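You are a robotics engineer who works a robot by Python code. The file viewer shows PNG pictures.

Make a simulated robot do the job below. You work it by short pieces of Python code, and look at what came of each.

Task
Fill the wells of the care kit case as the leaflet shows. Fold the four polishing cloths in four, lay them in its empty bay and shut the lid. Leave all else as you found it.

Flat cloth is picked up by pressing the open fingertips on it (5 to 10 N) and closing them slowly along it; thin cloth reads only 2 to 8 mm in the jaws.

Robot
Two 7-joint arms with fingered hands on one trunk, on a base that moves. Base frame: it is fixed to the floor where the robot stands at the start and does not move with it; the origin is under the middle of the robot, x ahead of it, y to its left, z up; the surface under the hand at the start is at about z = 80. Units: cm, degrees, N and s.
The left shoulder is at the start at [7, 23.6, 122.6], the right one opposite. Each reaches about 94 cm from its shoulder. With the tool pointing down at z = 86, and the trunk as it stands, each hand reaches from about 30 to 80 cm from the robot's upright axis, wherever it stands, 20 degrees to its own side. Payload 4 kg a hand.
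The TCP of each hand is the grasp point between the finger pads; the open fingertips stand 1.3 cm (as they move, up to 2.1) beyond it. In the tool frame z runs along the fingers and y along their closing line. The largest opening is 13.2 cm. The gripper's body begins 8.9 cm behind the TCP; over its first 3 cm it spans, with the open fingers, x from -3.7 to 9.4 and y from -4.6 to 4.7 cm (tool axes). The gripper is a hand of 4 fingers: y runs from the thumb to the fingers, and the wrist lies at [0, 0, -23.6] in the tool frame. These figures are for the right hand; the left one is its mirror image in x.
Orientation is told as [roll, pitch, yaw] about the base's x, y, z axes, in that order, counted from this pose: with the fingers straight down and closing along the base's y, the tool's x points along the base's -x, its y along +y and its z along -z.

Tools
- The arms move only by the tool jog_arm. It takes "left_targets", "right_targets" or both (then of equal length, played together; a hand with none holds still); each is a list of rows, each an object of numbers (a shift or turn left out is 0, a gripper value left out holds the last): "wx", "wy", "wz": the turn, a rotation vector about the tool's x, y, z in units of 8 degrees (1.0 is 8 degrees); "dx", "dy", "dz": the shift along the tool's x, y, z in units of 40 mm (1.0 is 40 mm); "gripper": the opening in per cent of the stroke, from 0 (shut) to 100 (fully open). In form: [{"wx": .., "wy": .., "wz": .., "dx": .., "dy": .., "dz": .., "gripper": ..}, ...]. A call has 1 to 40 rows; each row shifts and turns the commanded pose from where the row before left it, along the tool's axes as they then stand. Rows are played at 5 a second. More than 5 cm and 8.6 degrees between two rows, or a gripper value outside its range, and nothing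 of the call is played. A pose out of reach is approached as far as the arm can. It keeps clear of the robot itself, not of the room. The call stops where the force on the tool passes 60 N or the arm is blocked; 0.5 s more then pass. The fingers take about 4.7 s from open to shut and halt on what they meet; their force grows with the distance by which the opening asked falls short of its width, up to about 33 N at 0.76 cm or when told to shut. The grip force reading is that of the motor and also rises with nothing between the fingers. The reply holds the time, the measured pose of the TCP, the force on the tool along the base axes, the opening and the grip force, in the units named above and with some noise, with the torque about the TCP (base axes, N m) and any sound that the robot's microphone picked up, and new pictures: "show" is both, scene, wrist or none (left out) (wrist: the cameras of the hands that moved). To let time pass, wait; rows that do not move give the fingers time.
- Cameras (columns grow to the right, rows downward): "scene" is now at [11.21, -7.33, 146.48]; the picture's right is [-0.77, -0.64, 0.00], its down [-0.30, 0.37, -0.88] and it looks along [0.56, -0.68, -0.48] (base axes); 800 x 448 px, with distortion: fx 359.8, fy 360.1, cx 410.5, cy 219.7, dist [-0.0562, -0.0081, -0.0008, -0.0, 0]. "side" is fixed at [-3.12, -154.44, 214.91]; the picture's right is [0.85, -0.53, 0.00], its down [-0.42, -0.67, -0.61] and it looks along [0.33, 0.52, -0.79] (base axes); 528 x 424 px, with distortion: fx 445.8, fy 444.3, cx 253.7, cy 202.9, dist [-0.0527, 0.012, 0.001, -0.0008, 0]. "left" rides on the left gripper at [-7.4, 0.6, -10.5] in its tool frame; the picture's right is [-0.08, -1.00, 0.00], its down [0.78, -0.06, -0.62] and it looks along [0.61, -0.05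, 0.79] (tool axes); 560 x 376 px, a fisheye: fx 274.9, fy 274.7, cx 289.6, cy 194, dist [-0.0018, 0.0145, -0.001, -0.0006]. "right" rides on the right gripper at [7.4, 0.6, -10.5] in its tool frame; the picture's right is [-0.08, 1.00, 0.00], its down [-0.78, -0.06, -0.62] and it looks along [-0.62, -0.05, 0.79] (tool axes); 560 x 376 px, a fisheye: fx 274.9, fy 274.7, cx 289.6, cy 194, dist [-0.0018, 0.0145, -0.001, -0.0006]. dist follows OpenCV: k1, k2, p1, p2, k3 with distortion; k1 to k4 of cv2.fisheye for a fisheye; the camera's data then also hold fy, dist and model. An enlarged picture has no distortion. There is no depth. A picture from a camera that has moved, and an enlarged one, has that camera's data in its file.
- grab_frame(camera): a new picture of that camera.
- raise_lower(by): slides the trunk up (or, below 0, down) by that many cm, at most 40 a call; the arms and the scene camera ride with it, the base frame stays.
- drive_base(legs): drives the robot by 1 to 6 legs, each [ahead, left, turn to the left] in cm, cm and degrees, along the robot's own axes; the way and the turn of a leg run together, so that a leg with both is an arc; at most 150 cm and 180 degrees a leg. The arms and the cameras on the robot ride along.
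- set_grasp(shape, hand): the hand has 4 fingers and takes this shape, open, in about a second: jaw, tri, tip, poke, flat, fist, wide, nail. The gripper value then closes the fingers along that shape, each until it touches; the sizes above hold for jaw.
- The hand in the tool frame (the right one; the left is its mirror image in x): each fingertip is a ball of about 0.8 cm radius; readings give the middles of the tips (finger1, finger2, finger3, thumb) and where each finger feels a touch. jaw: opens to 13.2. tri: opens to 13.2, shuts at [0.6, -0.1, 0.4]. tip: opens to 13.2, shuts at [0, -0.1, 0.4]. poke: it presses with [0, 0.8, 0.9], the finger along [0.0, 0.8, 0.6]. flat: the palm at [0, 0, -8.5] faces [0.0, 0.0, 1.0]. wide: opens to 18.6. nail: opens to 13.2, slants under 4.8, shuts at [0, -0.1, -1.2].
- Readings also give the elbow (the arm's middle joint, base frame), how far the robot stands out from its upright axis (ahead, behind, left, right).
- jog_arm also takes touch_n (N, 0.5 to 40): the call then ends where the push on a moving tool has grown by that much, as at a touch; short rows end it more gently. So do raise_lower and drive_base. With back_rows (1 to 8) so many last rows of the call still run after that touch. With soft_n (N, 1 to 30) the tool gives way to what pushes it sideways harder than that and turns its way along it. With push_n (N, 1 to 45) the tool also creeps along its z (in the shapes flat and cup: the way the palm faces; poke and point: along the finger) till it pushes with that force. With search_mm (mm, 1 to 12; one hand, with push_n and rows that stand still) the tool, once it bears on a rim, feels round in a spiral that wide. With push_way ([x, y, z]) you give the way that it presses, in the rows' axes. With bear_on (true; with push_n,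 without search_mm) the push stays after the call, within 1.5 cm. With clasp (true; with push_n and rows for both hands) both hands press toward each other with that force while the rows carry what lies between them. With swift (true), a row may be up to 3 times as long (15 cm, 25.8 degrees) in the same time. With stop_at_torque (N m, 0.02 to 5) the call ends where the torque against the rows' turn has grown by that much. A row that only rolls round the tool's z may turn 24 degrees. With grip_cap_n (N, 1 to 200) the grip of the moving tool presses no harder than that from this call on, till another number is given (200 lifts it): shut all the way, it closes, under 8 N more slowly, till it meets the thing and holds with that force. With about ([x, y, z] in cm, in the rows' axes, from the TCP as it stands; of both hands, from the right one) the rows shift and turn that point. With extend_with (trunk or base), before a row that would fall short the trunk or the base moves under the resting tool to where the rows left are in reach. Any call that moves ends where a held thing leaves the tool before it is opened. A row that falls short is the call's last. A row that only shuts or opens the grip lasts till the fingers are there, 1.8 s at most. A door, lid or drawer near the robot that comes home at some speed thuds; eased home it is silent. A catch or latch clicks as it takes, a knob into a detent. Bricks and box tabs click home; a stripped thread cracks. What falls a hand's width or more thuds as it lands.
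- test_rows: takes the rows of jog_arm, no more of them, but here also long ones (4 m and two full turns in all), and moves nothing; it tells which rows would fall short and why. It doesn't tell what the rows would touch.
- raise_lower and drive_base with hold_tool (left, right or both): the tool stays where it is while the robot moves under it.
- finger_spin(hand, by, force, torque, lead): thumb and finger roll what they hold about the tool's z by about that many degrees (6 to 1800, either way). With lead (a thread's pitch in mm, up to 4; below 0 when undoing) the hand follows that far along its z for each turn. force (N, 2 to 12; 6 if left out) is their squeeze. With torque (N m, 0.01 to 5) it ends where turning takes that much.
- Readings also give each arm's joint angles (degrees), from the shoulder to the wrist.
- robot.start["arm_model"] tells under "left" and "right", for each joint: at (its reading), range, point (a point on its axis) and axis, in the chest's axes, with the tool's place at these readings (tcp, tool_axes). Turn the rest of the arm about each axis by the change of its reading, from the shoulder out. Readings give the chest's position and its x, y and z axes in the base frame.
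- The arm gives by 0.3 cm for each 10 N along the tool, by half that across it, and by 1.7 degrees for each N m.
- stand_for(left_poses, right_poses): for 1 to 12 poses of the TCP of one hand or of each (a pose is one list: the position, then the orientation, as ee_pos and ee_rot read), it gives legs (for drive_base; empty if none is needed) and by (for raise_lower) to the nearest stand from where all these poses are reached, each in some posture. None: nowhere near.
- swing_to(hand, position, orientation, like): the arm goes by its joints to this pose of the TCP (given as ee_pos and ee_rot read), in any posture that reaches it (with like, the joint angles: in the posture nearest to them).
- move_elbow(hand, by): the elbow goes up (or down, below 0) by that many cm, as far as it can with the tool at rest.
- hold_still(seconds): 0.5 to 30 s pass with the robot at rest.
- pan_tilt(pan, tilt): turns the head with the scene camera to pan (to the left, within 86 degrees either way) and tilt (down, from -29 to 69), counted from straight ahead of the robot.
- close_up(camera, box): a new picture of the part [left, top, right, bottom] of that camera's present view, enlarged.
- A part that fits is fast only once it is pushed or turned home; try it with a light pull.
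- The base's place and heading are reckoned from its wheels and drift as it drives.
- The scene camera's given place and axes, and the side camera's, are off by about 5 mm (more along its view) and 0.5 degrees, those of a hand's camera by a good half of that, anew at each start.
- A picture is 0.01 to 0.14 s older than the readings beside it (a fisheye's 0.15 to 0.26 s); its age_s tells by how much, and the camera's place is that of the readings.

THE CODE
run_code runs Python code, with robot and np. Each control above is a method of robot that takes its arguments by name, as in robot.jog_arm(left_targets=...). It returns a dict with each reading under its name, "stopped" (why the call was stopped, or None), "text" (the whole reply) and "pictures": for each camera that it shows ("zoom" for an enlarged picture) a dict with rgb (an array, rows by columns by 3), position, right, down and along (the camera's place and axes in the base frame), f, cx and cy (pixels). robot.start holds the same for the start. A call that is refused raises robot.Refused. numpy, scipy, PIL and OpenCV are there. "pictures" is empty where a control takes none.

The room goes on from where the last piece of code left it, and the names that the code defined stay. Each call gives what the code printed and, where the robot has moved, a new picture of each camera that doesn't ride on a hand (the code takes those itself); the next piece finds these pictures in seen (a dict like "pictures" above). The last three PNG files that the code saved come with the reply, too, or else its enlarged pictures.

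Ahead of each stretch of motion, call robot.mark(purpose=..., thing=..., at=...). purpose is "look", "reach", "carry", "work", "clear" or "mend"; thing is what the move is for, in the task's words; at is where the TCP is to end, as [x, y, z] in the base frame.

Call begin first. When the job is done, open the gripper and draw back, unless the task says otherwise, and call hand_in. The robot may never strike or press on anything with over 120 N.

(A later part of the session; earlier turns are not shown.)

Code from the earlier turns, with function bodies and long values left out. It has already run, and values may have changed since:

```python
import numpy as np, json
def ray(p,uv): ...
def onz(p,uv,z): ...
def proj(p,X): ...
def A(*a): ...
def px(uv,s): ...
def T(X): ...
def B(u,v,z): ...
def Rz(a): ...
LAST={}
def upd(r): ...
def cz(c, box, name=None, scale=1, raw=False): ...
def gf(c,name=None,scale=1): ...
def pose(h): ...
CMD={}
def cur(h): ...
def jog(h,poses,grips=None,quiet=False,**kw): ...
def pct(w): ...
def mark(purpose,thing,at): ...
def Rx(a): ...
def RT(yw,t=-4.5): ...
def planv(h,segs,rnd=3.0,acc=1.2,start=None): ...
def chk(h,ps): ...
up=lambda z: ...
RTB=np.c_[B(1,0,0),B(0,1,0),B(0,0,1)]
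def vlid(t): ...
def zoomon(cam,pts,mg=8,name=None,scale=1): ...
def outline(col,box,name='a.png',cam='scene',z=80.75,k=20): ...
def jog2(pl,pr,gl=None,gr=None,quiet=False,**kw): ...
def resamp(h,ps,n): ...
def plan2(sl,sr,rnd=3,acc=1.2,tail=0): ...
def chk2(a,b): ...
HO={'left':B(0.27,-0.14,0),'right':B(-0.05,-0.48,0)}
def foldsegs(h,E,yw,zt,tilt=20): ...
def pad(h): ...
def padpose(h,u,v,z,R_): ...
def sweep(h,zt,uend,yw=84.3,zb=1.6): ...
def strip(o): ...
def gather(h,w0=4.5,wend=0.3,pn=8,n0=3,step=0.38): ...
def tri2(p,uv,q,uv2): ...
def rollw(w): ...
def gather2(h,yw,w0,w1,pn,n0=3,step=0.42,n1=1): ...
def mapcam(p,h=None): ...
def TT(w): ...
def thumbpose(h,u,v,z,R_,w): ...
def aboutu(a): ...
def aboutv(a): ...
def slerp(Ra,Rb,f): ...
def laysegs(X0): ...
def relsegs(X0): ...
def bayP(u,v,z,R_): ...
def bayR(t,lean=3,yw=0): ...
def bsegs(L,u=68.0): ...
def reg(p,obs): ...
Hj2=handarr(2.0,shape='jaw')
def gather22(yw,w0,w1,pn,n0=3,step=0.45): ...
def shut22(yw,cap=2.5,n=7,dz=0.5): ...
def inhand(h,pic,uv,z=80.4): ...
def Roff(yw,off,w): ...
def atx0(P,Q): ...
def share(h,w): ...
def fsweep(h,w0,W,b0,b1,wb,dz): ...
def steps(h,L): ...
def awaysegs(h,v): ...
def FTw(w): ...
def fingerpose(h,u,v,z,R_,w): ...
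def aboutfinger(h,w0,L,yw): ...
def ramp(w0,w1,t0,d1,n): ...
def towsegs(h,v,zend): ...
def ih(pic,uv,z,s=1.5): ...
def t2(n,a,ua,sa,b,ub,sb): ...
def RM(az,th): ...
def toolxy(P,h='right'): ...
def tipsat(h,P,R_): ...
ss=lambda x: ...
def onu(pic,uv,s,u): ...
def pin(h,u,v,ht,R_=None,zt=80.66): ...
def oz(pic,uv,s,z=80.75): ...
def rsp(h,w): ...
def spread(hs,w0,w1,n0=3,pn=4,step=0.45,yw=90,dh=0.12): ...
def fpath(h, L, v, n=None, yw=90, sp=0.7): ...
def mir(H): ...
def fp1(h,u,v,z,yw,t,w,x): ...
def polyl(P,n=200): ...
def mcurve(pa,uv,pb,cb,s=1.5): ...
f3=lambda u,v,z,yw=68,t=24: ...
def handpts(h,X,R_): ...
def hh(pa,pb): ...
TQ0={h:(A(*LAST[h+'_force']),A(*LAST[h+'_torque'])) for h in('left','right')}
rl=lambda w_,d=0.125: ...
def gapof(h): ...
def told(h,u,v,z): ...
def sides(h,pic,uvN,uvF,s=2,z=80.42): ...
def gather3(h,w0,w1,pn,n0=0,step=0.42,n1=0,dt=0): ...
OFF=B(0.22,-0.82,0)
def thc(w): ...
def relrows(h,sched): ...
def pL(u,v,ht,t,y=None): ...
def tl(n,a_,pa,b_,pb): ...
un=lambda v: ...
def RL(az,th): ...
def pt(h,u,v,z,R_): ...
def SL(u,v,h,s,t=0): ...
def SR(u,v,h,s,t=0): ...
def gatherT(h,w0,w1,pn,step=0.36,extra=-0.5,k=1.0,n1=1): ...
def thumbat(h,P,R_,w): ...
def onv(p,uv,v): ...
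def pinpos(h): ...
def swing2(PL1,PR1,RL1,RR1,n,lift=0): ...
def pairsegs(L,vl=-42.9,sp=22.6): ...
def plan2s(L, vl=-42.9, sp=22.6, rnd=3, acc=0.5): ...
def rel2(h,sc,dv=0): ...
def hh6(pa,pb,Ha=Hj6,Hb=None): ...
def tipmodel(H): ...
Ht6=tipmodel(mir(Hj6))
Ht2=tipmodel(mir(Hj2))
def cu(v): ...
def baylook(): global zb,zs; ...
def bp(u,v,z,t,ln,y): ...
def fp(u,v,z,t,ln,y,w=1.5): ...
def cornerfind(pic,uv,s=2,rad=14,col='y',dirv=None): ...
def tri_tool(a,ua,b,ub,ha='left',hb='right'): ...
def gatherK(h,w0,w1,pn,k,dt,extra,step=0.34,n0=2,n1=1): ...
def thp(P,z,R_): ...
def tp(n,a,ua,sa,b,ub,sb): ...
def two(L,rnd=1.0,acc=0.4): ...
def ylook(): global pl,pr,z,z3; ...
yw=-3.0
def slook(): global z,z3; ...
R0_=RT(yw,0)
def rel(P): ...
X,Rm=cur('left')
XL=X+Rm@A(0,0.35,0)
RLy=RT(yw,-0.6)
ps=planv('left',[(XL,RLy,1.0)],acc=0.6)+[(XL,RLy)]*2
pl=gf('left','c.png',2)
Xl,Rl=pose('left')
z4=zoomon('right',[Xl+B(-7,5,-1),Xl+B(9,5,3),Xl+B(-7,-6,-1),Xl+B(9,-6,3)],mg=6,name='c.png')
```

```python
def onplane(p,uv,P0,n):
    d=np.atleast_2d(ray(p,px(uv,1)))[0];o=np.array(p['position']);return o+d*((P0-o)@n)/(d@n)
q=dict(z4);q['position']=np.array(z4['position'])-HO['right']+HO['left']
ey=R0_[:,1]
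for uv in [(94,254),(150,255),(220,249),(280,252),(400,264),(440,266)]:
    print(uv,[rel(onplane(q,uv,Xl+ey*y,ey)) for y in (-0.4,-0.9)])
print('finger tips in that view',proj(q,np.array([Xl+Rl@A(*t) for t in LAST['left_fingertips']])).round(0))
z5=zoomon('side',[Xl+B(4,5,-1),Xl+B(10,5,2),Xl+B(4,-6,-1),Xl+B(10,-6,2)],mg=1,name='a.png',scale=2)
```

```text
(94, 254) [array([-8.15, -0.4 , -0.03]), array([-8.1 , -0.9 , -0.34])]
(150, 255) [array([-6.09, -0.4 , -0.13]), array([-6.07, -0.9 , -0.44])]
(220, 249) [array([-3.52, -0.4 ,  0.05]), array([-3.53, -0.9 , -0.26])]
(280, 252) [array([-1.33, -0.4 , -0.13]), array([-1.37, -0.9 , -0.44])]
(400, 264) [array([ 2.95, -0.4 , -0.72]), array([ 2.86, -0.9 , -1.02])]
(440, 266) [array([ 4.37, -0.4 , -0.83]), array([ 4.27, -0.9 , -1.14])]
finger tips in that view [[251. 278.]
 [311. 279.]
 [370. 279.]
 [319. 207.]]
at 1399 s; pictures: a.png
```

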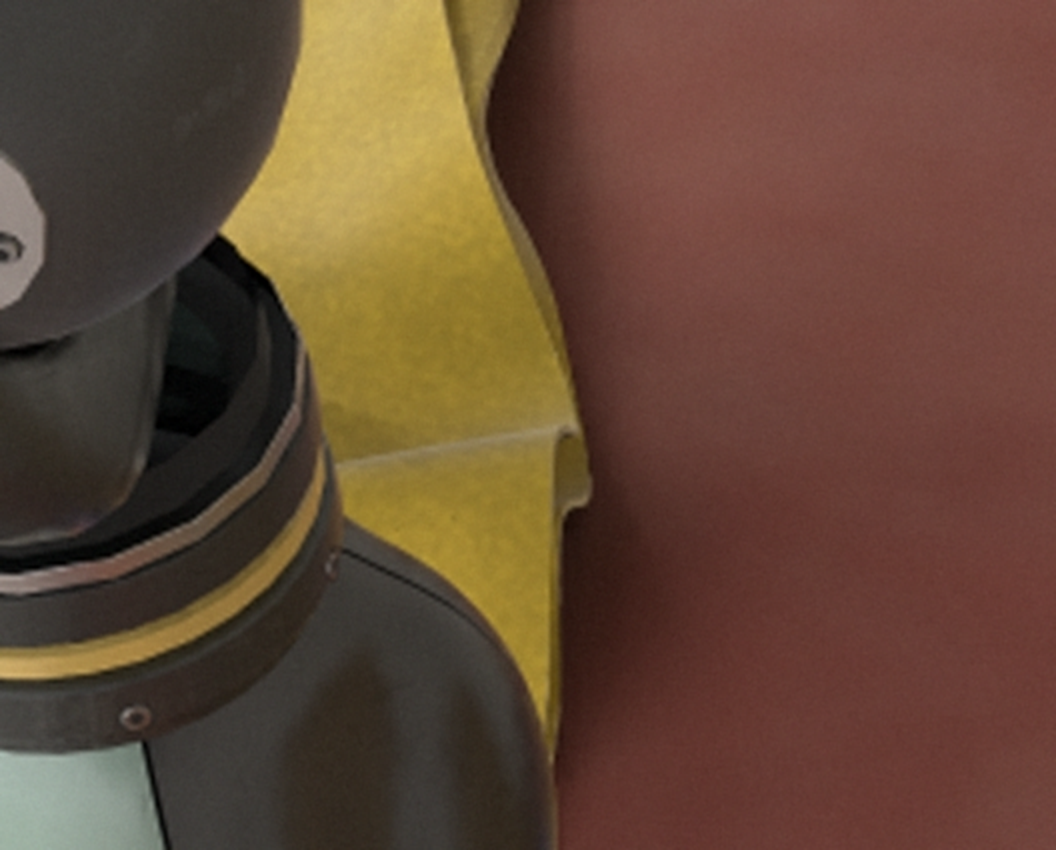

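```python
CMD.pop('left',None);X,Rm=pose('left')
def nail(w): return A(0,-(w/2+0.95)-0.4,1.3)
C=X+Rm@nail(3.3)
seq=[(3.3,3.3,-2.2,0.08),(3.3,3.3,-4.6,0.16),(2.85,3.15,-4.8,0.16),(2.4,2.7,-5,0.16),(1.9,2.2,-5.3,0.16),(1.4,1.7,-5.5,0.16),(1.4,1.4,-4.5,0.14),(1.4,1.4,-2.5,0.08),(1.4,1.4,-1.4,0.02),(1.4,1.4,-1.4,0.02)]
ps=[];g=[]
for wc,wp,t,dz in seq:
    R_=Rm@Rx(t);ps.append((C+up(dz)-R_@nail(wp),R_));g.append(pct(wc))
g[0]=g[1]=None
r=jog('left',ps,g,grip_cap_n=200)
share('left',1.4)
Xl,Rl=pose('left')
z1=zoomon('scene',[Xl+B(-6,6,-1),Xl+B(1,6,1),Xl+B(-6,-6,-1),Xl+B(1,-6,1)],mg=2,name='a.png')
z2=cz('left',[200,60,380,290],'b.png',1)
z4=zoomon('right',[Xl+B(-7,5,-1),Xl+B(9,5,3),Xl+B(-7,-6,-1),Xl+B(9,-6,3)],mg=6,name='c.png')
```

```text
t=1401.4 stopped=None
 left T=[34.77 -6.44 81.61] rot=[ 1.9  -0.3  -3.07] F=[-0.47  0.48  4.1 ] w=0.99 gf=1.2 q=[  79   18 -120  112  -65  -22  -91]
 left joints allow a turn about the tool's z of: [90.0, -270.0]
left Fz 3.4 Fy 0.5 centre of pressure y -1.05 of +- 1.6 [[-2.31, 1.19, 0.45], [-0.07, 1.18, 0.45], [2.3, 1.06, 0.47], [-0.03, -1.19, 0.21]]
at 1401 s; pictures: scene, side, a.png, b.png, c.png
```

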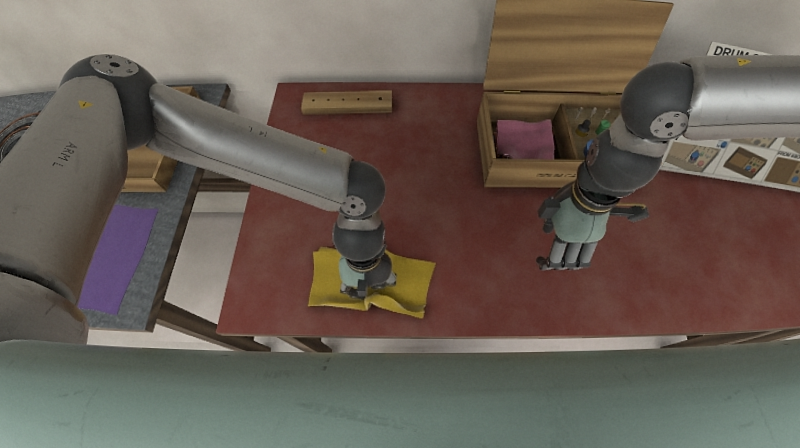

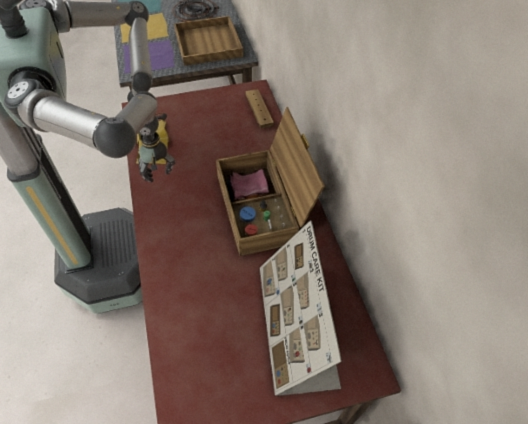

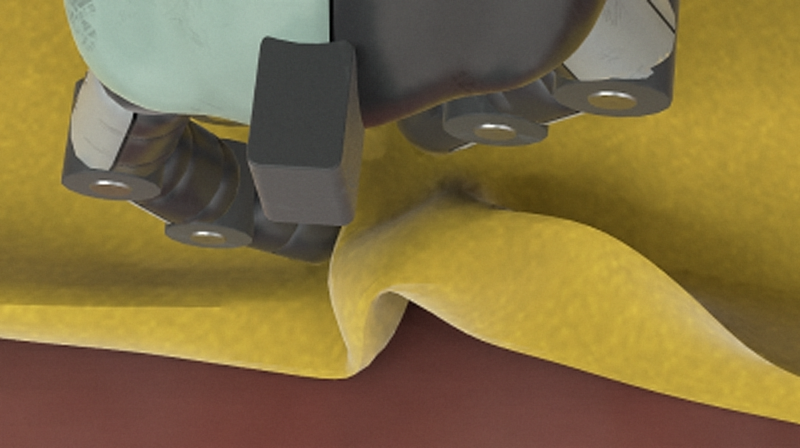

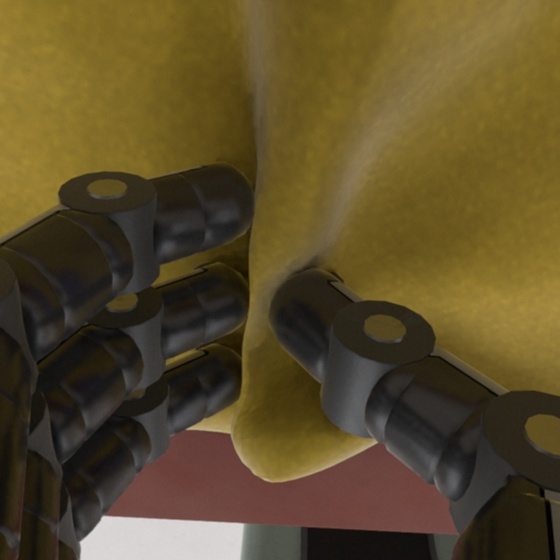

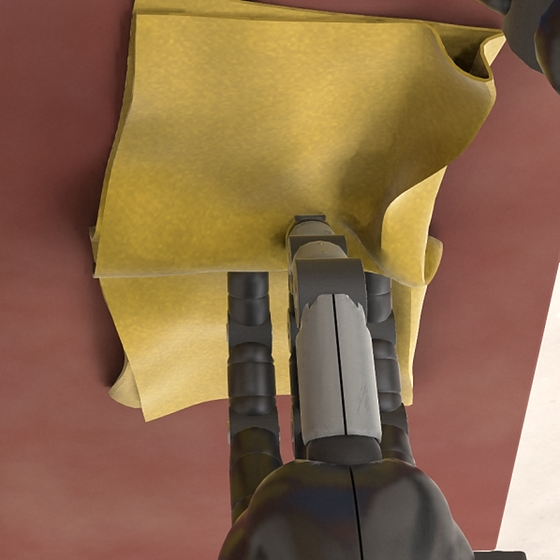

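```python
CMD.pop('left',None);X,Rm=pose('left')
r=jog('left',[(X,Rm@Rx(-0.3))]*3,[pct(0.55),None,None],push_n=4.5,grip_cap_n=200)
print(gapof('left'),LAST['left_fingertips'])
X,Rm=pose('left');CMD.pop('left',None)
hs=[0.2,0.4,0.6,0.9,1.3,1.8,2.4,3.1,3.9,4.7,5.3,5.5]
r=jog('left',[(X+up(a),Rm) for a in hs],[0]+[None]*(len(hs)-1),grip_cap_n=4.5)
print(gapof('left'),LAST['left_fingertips'])
pl=gf('left','b.png',2);Xl,Rl=pose('left')
z=zoomon('scene',[B(26,11,80.7)+OFF,B(46,11,88)+OFF,B(26,-22,80.7)+OFF,B(46,-22,88)+OFF],mg=4,name='a.png')
z4=zoomon('right',[Xl+B(-8,10,-7),Xl+B(10,10,3),Xl+B(-8,-12,-7),Xl+B(10,-12,3)],mg=6,name='c.png')
```

```text
t=1402.5 stopped=None
 left T=[34.77 -6.49 81.59] rot=[ 2.4  -0.2  -3.07] F=[-0.5   0.26  5.5 ] w=0.51 gf=3.6 q=[  79   18 -120  112  -65  -22  -90]
 left joints allow a turn about the tool's z of: [90.0, -270.0]
0.17 [[-2.29, 0.68, 0.47], [-0.01, 1.0, 0.48], [2.33, 0.62, 0.46], [0.04, -0.72, 0.08]]
t=1405.4 stopped=None
 left T=[34.68 -6.42 86.94] rot=[ 2.4  -0.2  -3.07] F=[-0.56  0.45  0.2 ] w=0.32 gf=4.5 q=[  84   19 -116  119  -70  -18  -84]
 left joints allow a turn about the tool's z of: [90.0, -260.0]
0.17 [[-2.34, 0.72, 0.41], [-0.01, 1.0, 0.48], [2.27, 0.69, 0.35], [0.0, -0.73, 0.13]]
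at 1405 s; pictures: scene, side, b.png, a.png, c.png
```

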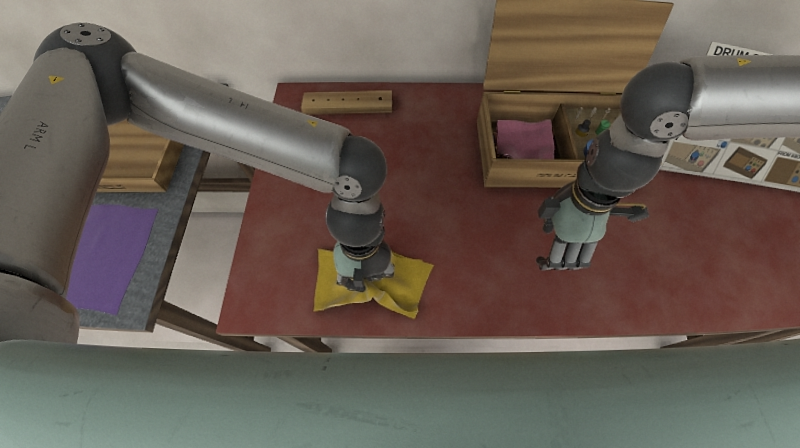

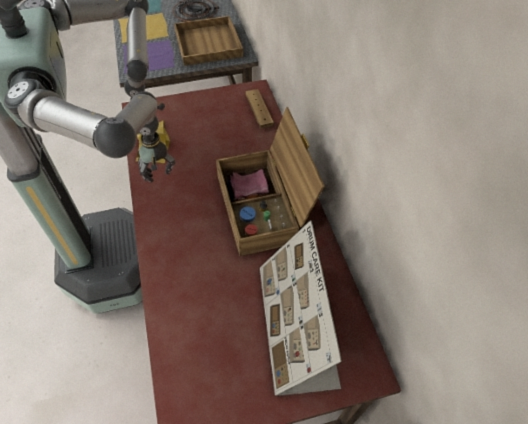

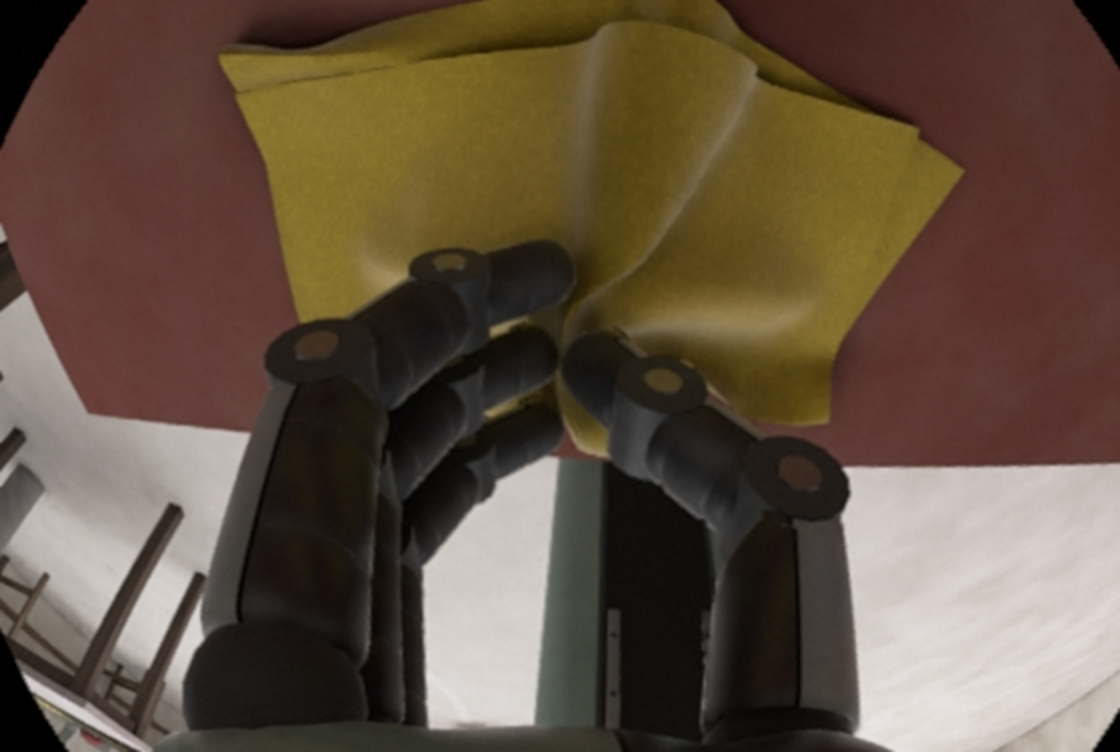

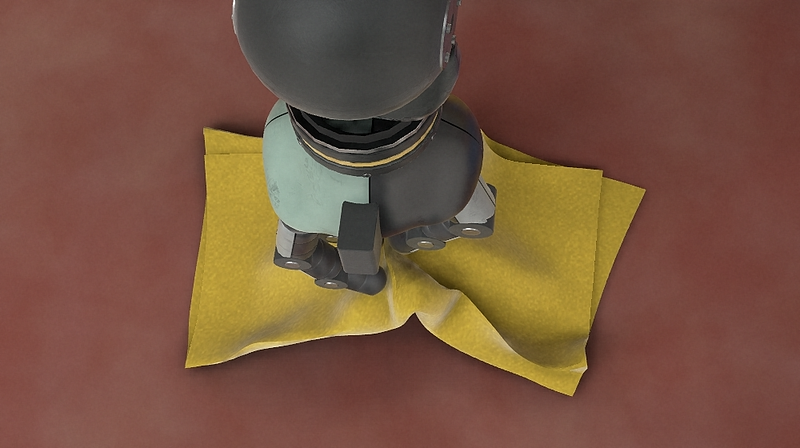

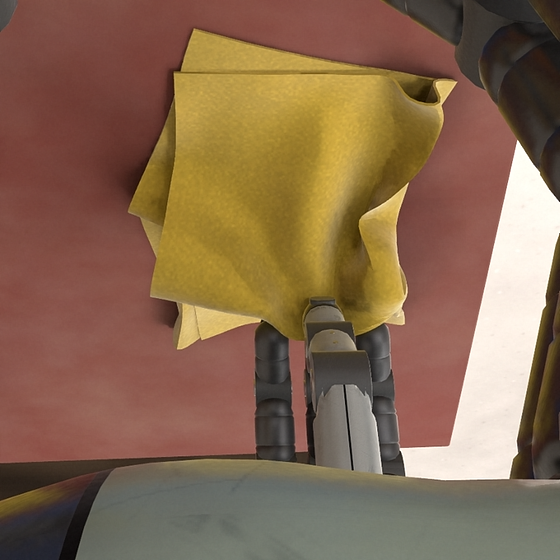

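```python
X,Rm=cur('left')
Xn=X+up(11.0)
mark('work','yellow polishing cloth',Xn)
ps=planv('left',[(Xn,Rm,0.9)],acc=0.3)
r=jog('left',ps)
print(gapof('left'),LAST['left_fingertips'])
pl=gf('left','b.png',2);Xl,Rl=pose('left')
z=zoomon('scene',[Xl+B(-9,9,-17),Xl+B(12,9,2),Xl+B(-9,-9,-17),Xl+B(12,-9,2)],mg=4,name='a.png')
z4=zoomon('right',[Xl+B(-8,6,-17),Xl+B(11,6,3),Xl+B(-8,-6,-17),Xl+B(11,-6,3)],mg=6,name='c.png')
```

```text
t=1408.7 stopped=None
 left T=[34.67 -6.31 97.94] rot=[ 2.4  -0.2  -3.07] F=[-1.01  0.2   0.1 ] w=0.32 gf=4.6 q=[ 102   20 -113  130  -71   -2  -75]
 left joints allow a turn about the tool's z of: [100.0, -240.0]
0.17 [[-2.34, 0.72, 0.41], [-0.01, 1.0, 0.48], [2.27, 0.69, 0.35], [0.0, -0.73, 0.13]]
at 1409 s; pictures: scene, side, b.png, a.png, c.png
```

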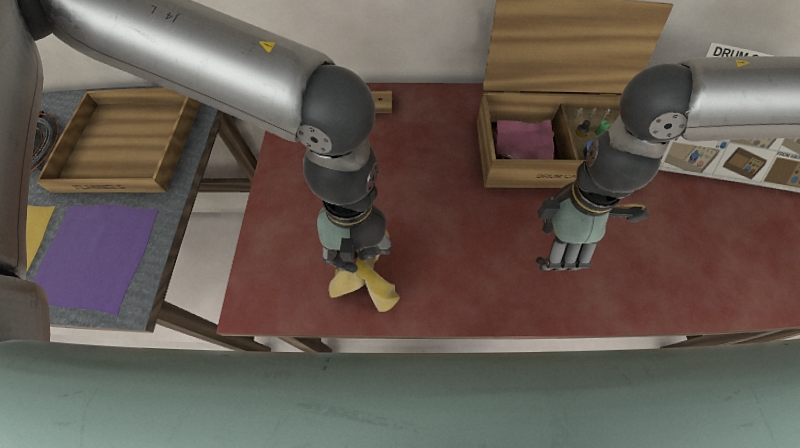

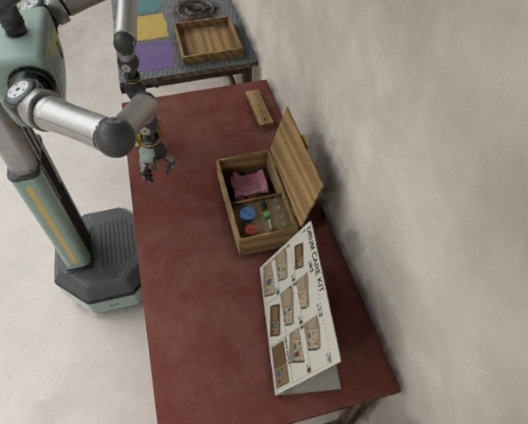

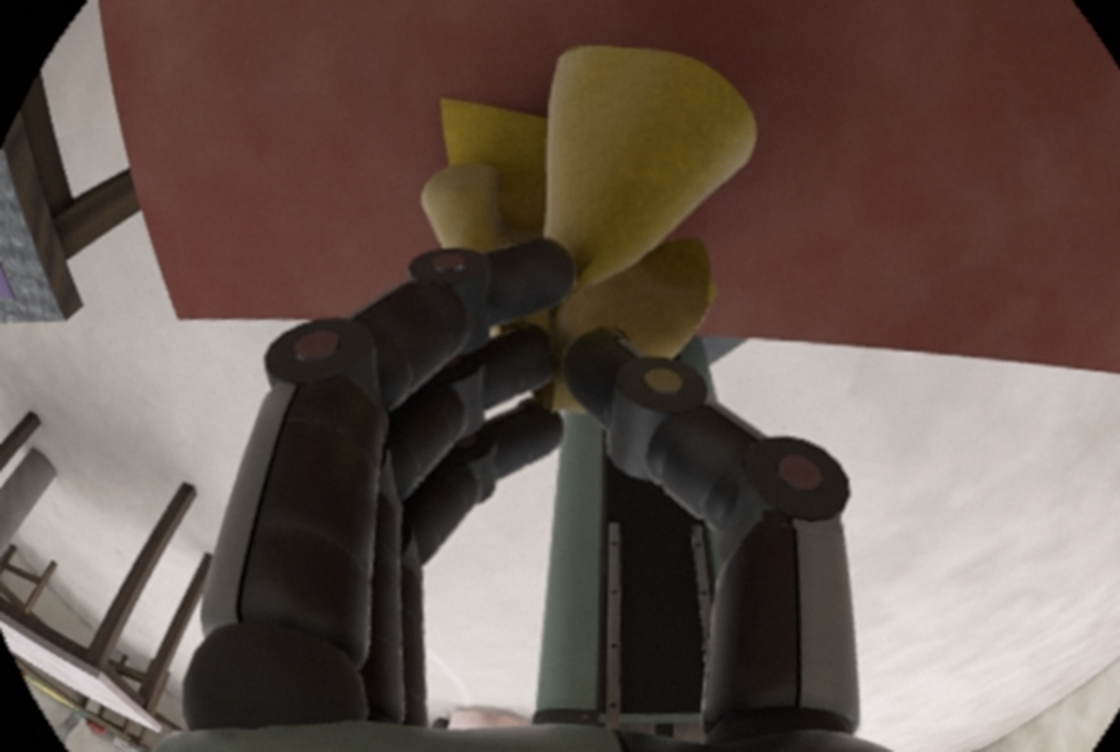

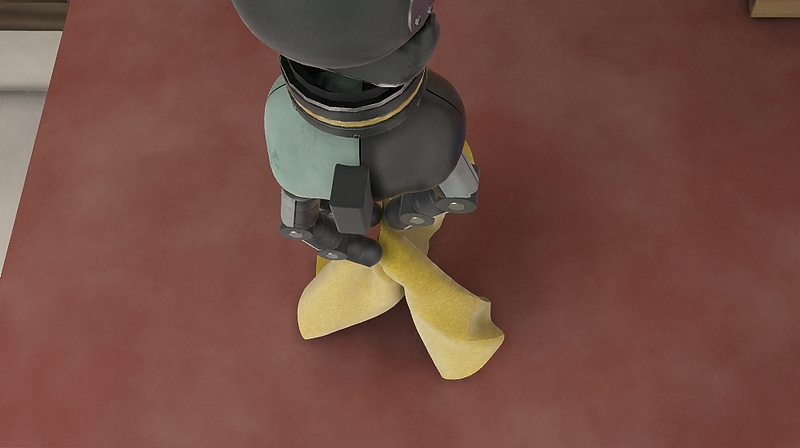

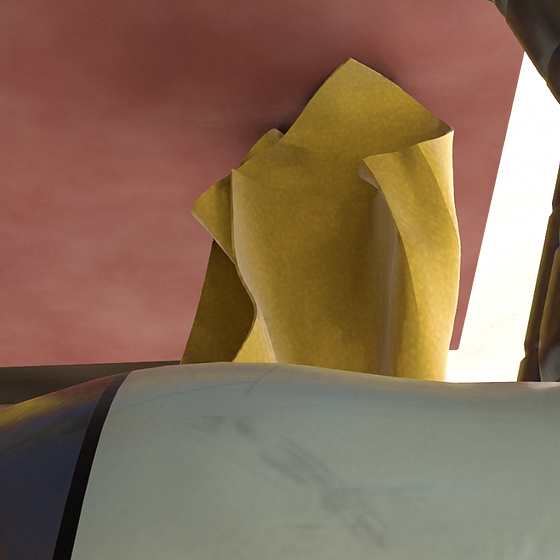

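```python
z1=cz('left',[190,10,400,220],'a.png',1)
z3=zoomon('side',[Xl+B(-10,10,-18),Xl+B(12,10,2),Xl+B(-10,-10,-18),Xl+B(12,-10,2)],mg=2,name='b.png',scale=2)
pr=gf('right','c.png',2)
```

```text
at 1409 s; pictures: a.png, b.png, c.png
```

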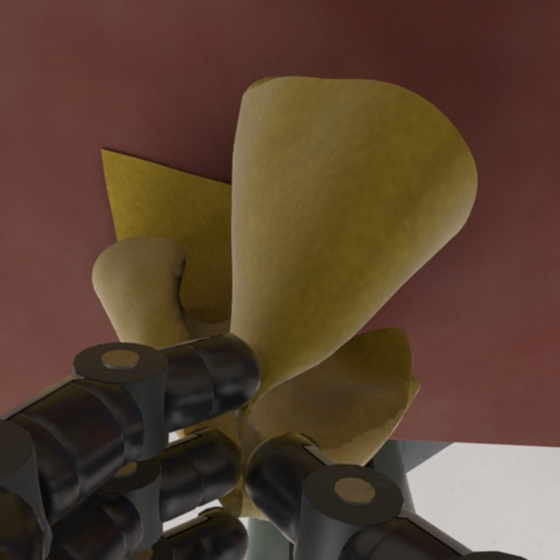

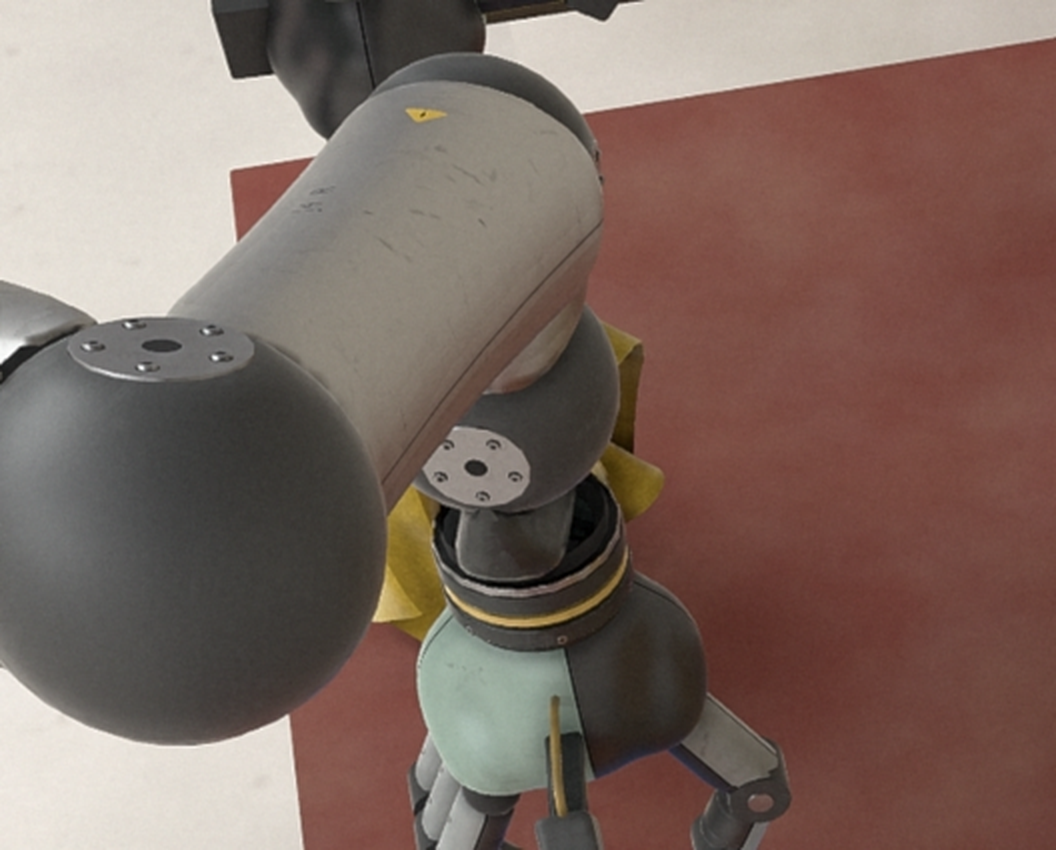

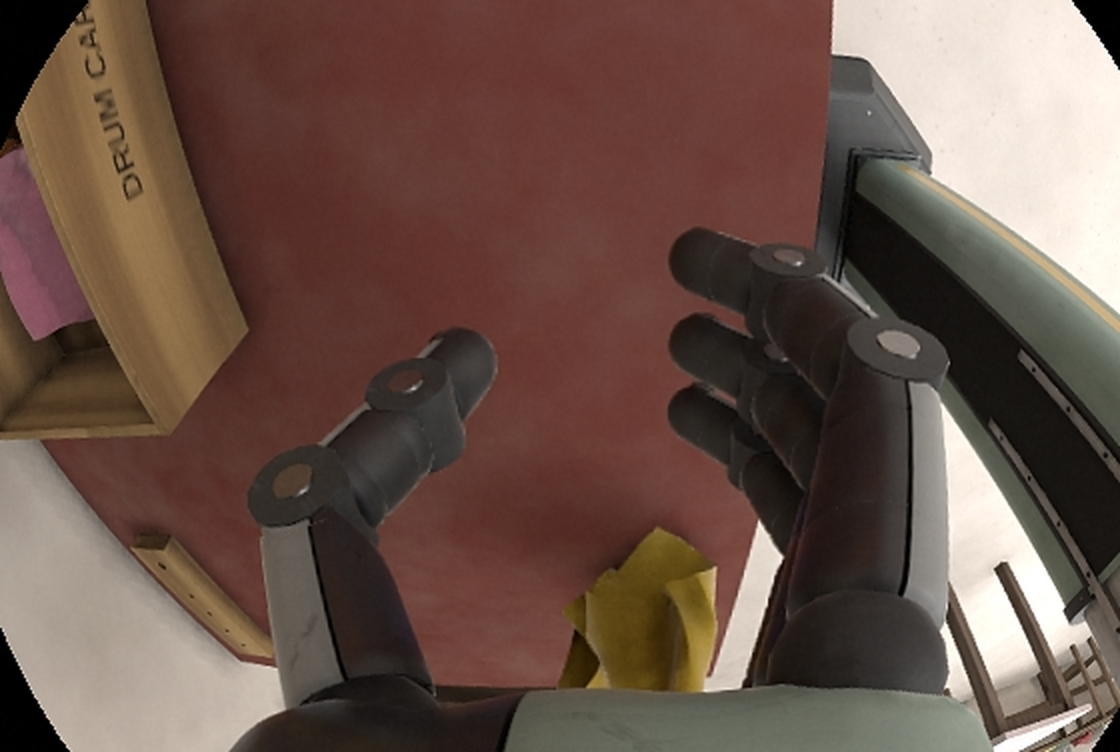

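```python
for nm,H in(('Ht2',Ht2),('Ht6',Ht6)):
    for k in ('ftip','ttip','idle','cam','wrist','fPIP','tPIP'):
        m=np.array([x==k for x in H[2]]);print(nm,k,H[0][m].min(0).round(1),H[0][m].max(0).round(1),H[1][m].max())
for az,th in((0,35),(0,60),(-8,35)):
    R_=RM(az,th);print(az,th,'x',(RTB.T@R_[:,0]).round(2),'y',(RTB.T@R_[:,1]).round(2),'z',(RTB.T@R_[:,2]).round(2))
    R_=RL(az,th);print('   L x',(RTB.T@R_[:,0]).round(2),'y',(RTB.T@R_[:,1]).round(2),'z',(RTB.T@R_[:,2]).round(2))
```

```text
Ht2 ftip [-0.   1.8  0.5] [-0.   1.8  0.5] 0.78
Ht2 ttip [-0.  -1.9  0.4] [-0.  -1.9  0.4] 0.9
Ht2 idle [-2.3  3.5 -8.5] [ 2.3  9.8 -0.9] 1.15
Ht2 cam [  9.8  -1.8 -13. ] [ 9.8  3.  -9.4] 0.1
Ht2 wrist [ -0.   0. -24.] [ -0.   0. -12.] 4.4
Ht2 fPIP [-1.   3.7 -5. ] [ 1.   5.3 -3.4] 0.82
Ht2 tPIP [-1.1 -5.9 -5.1] [ 1.1 -3.8 -3.2] 1.03
Ht6 ftip [-0.   3.8  0.5] [-0.   3.8  0.5] 0.78
Ht6 ttip [-0.  -3.9  0.4] [-0.  -3.9  0.4] 0.9
Ht6 idle [-2.3  3.5 -8.5] [ 2.3  9.8 -0.9] 1.15
Ht6 cam [  9.8  -1.8 -13. ] [ 9.8  3.  -9.4] 0.1
Ht6 wrist [ -0.   0. -24.] [ -0.   0. -12.] 4.4
Ht6 fPIP [-1.   4.8 -5.4] [ 1.   6.4 -3.8] 0.82
Ht6 tPIP [-1.1 -7.  -5.7] [ 1.1 -4.9 -3.8] 1.03
0 35 x [-0.   -0.82 -0.57] y [-1.  0.  0.] z [-0.    0.57 -0.82]
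   L x [-0.   -0.82  0.57] y [-1.  0. -0.] z [ 0.   -0.57 -0.82]
0 60 x [-0.   -0.5  -0.87] y [-1.  0.  0.] z [-0.    0.87 -0.5 ]
   L x [-0.   -0.5   0.87] y [-1.  0. -0.] z [ 0.   -0.87 -0.5 ]
-8 35 x [-0.11 -0.81 -0.57] y [-0.99  0.14  0.  ] z [ 0.08  0.57 -0.82]
   L x [-0.11 -0.81  0.57] y [-0.99  0.14 -0.  ] z [-0.08 -0.57 -0.82]
at 1409 s; pictures: none, as the robot has not moved
```

```python
X,Rm=cur('left')
Xn=B(41,-6,111.5)
mark('mend','yellow polishing cloth',Xn)
ps=planv('left',[(X+up(7)+B(1,0,0),Rm,1.3),(Xn,Rm,1.3)],rnd=4,acc=0.4)
if chk('left',ps): r=jog('left',ps)
print(gapof('left'))
upd(robot.set_grasp(shape='tip',hand='right'));CMD.pop('right',None)
Xl,Rl=pose('left')
def conelook(Xc,lo=-26,hi=-2,w=10):
    global z,z3,z4,pl
    box=[Xc+B(a,b,c) for a in(-w,w) for b in(-w,w) for c in(lo,hi)]
    z=zoomon('scene',box,mg=2,name='a.png');z3=zoomon('side',box,mg=2,name='b.png',scale=2);z4=zoomon('right',box,mg=2,name='c.png')
conelook(Xl)
```

```text
t=1412.6 stopped=None
 left T=[ 40.98  -5.81 111.34] rot=[ 2.4  -0.2  -3.17] F=[-1.07  0.08  0.  ] w=0.32 gf=4.4 q=[ 124   23 -111  124  -70   22  -84]
 left joints allow a turn about the tool's z of: [90.0, -250.0]
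0.17
at 1414 s; pictures: scene, side, a.png, b.png, c.png
```

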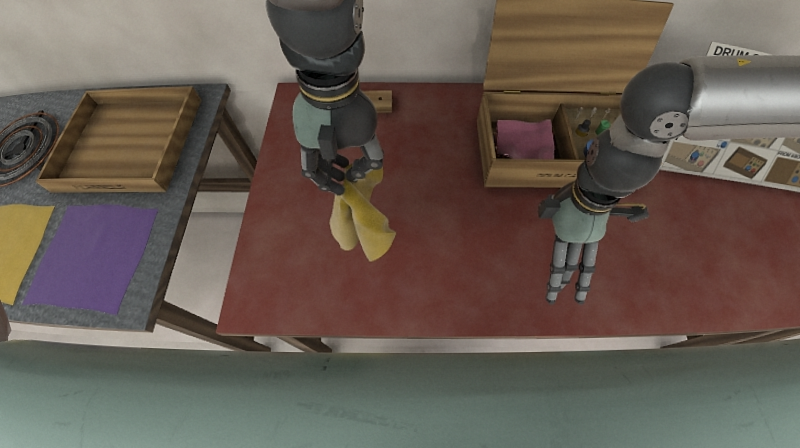

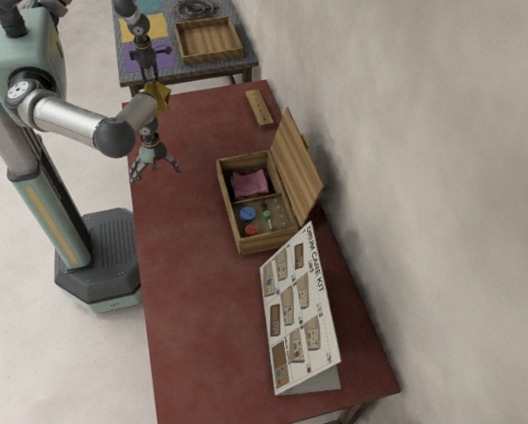

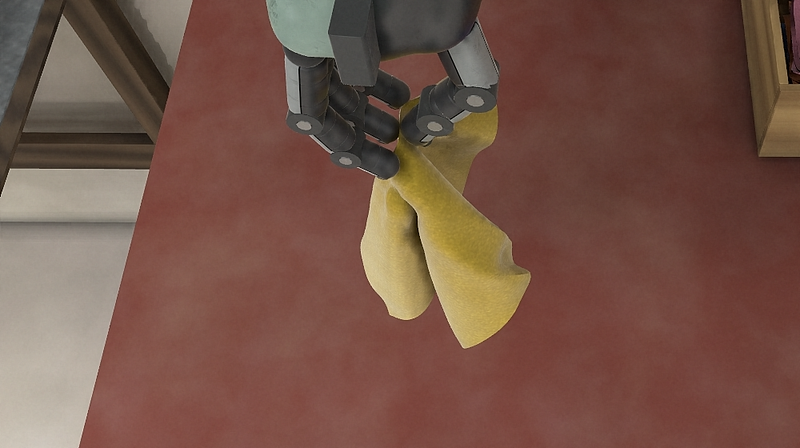

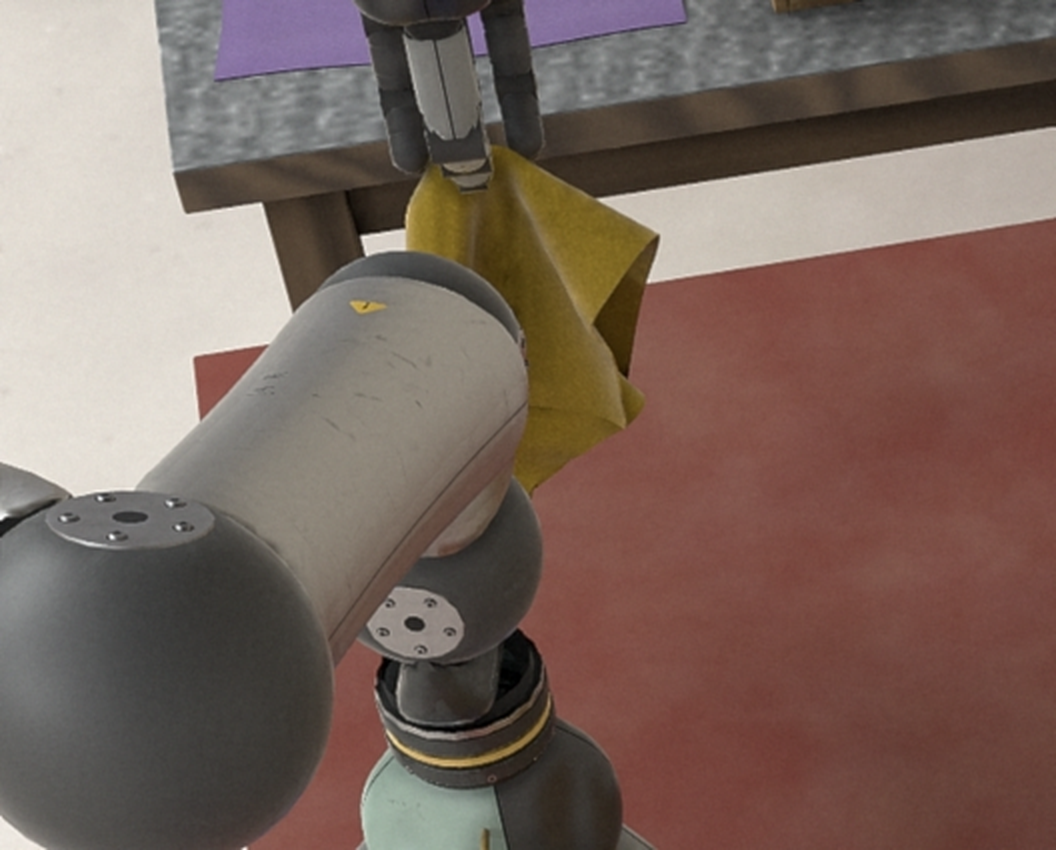

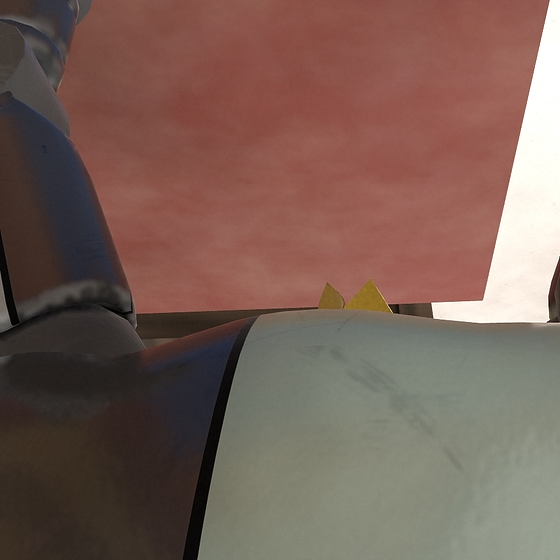

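```python
R_=RM(0,52);X,_=pt('right',39,-21,90.5,R_)
ps=planv('right',[(X,R_,2.2)],acc=0.8)+[(X,R_)]*8;ok=chk('right',ps);print(len(ps),min(hh6(pose('left'),q,Hj2,Ht6)[0] for q in ps))
mark('mend','yellow polishing cloth',X)
if ok: r=jog('right',ps,[pct(4.5)]+[None]*(len(ps)-1),grip_cap_n=200)
pr=gf('right','c.png',2)
box=[Xl+B(a,b,c) for a in(-10,10) for b in(-10,10) for c in(-26,-2)]
z=zoomon('scene',box,mg=2,name='a.png');z3=zoomon('side',box,mg=2,name='b.png',scale=2)
```

```text
24 21.98
t=1418.5 stopped=None
 right T=[ 39.26 -22.78  90.39] rot=[  0.3  -51.5   89.83] F=[ 0.48  0.15 -0.2 ] w=4.51 gf=0.2 q=[  76   58 -120  115  -15   12  -43]
 right joints allow a turn about the tool's z of: [220.0, -130.0]
at 1419 s; pictures: scene, side, c.png, a.png, b.png
```

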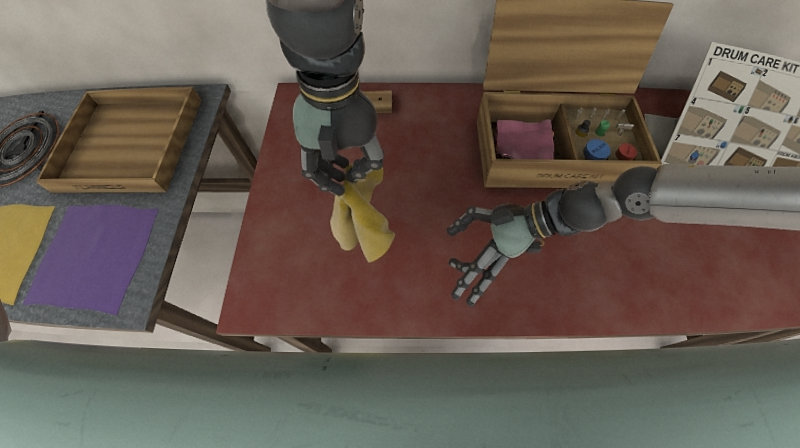

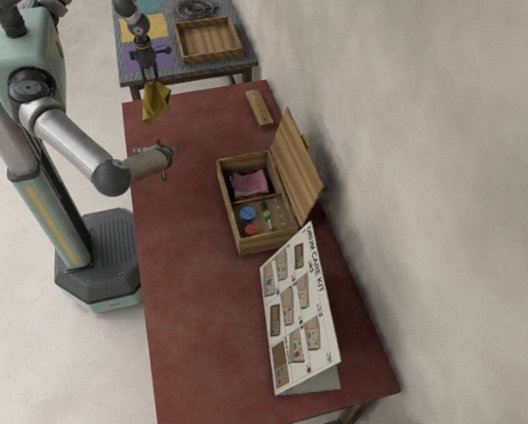

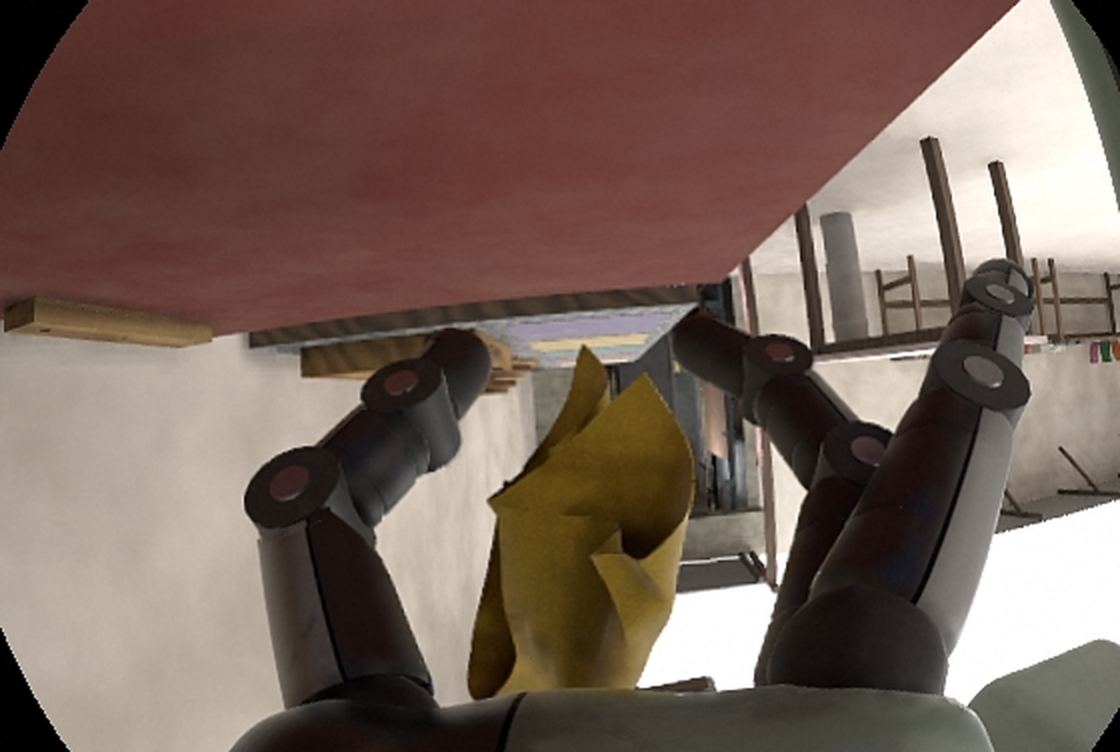

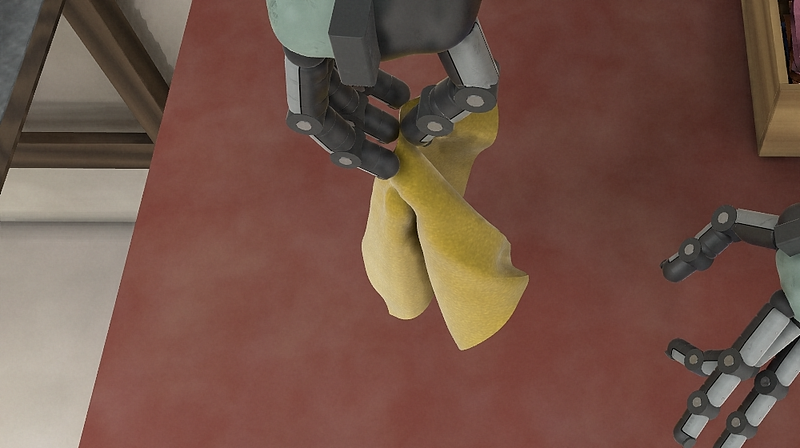

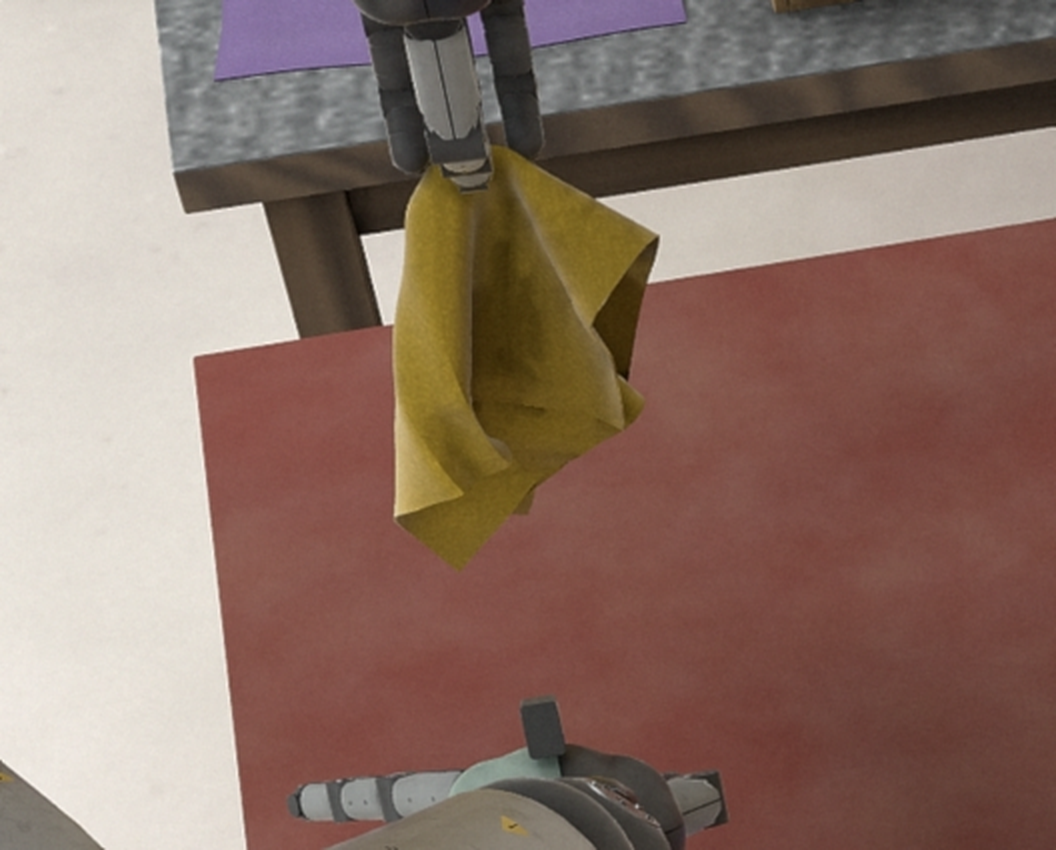

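```python
z4=cz('right',[225,160,365,355],'c.png',1)
qr=mapcam(pr,'right');q3=mapcam(z3);qs=mapcam(z)
def t3(n,a,ua,sa,b,ub,sb):
    P,e=tri2(a,px(ua,sa),b,px(ub,sb));print(n,T(P),round(e,2));return T(P)
t3('NR',qr,(646,372),2,q3,(460,570),2)
t3('NL',qr,(583,344),2,q3,(527,514),2)
t3('FR',qr,(494,506),2,q3,(622,430),2)
t3('bend',qr,(693,480),2,q3,(394,519),2)
t3('bend s',qs,(461,350),1,q3,(394,519),2)
t3('fold end',qr,(640,560),2,q3,(463,494),2);t3('fold end s',qs,(528,276),1,q3,(463,494),2)
t3('fold end2',qr,(591,555),2,q3,(508,468),2)
print(T(pinpos('left')),T(pinpos('right')))
```

```text
NR [36.25 -5.16 90.53] 0.11
NL [39.71  0.37 88.26] 0.35
FR [44.97 -5.91 97.14] 0.73
bend [34.46 -7.66 96.17] 0.37
bend s [34.05 -6.48 95.12] 0.04
fold end [ 37.49 -10.47  99.21] 0.2
fold end s [ 37.28 -11.01  99.62] 0.05
fold end2 [39.76 -9.3  99.15] 0.47
[ 40.51  -5.02 111.3 ] [ 39.  -21.   90.5]
at 1419 s; pictures: c.png
```

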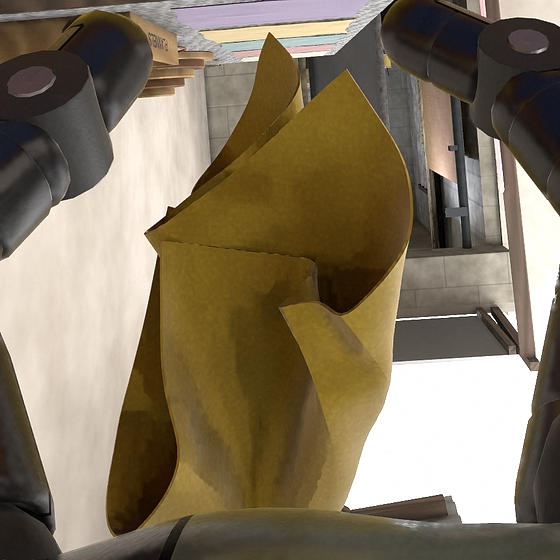

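```python
X,Rm=cur('left');Rn=Rz(75)@Rm
ps=planv('left',[(X+up(1.0),Rn,3.0)],acc=0.5)+[(X+up(1.0),Rn)]*2
mark('mend','yellow polishing cloth',X+up(1))
if chk('left',ps): r=jog('left',ps)
print(len(ps),gapof('left'));Xl,Rl=pose('left')
def clook(box):
    global pr,z,z3,z4,qr,q3,qs,q4
    pr=gf('right');z=zoomon('scene',box,mg=2,name='a.png');z3=zoomon('side',box,mg=2,name='b.png',scale=2);z4=zoomon('right',box,mg=2,name='c.png')
    qr=mapcam(pr,'right');q3=mapcam(z3);qs=mapcam(z);q4=mapcam(z4,'right')
clook([Xl+B(a,b,c) for a in(-9,9) for b in(-9,7) for c in(-26,-8)])
```

```text
t=1423.0 stopped=None
 left T=[ 41.03  -5.85 112.3 ] rot=[ 2.3  -0.3  72.13] F=[-1.07  0.08  0.  ] w=0.32 gf=4.2 q=[ 126   24 -112  123  -68   26  -11]
 left joints allow a turn about the tool's z of: [160.0, -180.0]
22 0.17
at 1423 s; pictures: scene, side, a.png, b.png, c.png
```

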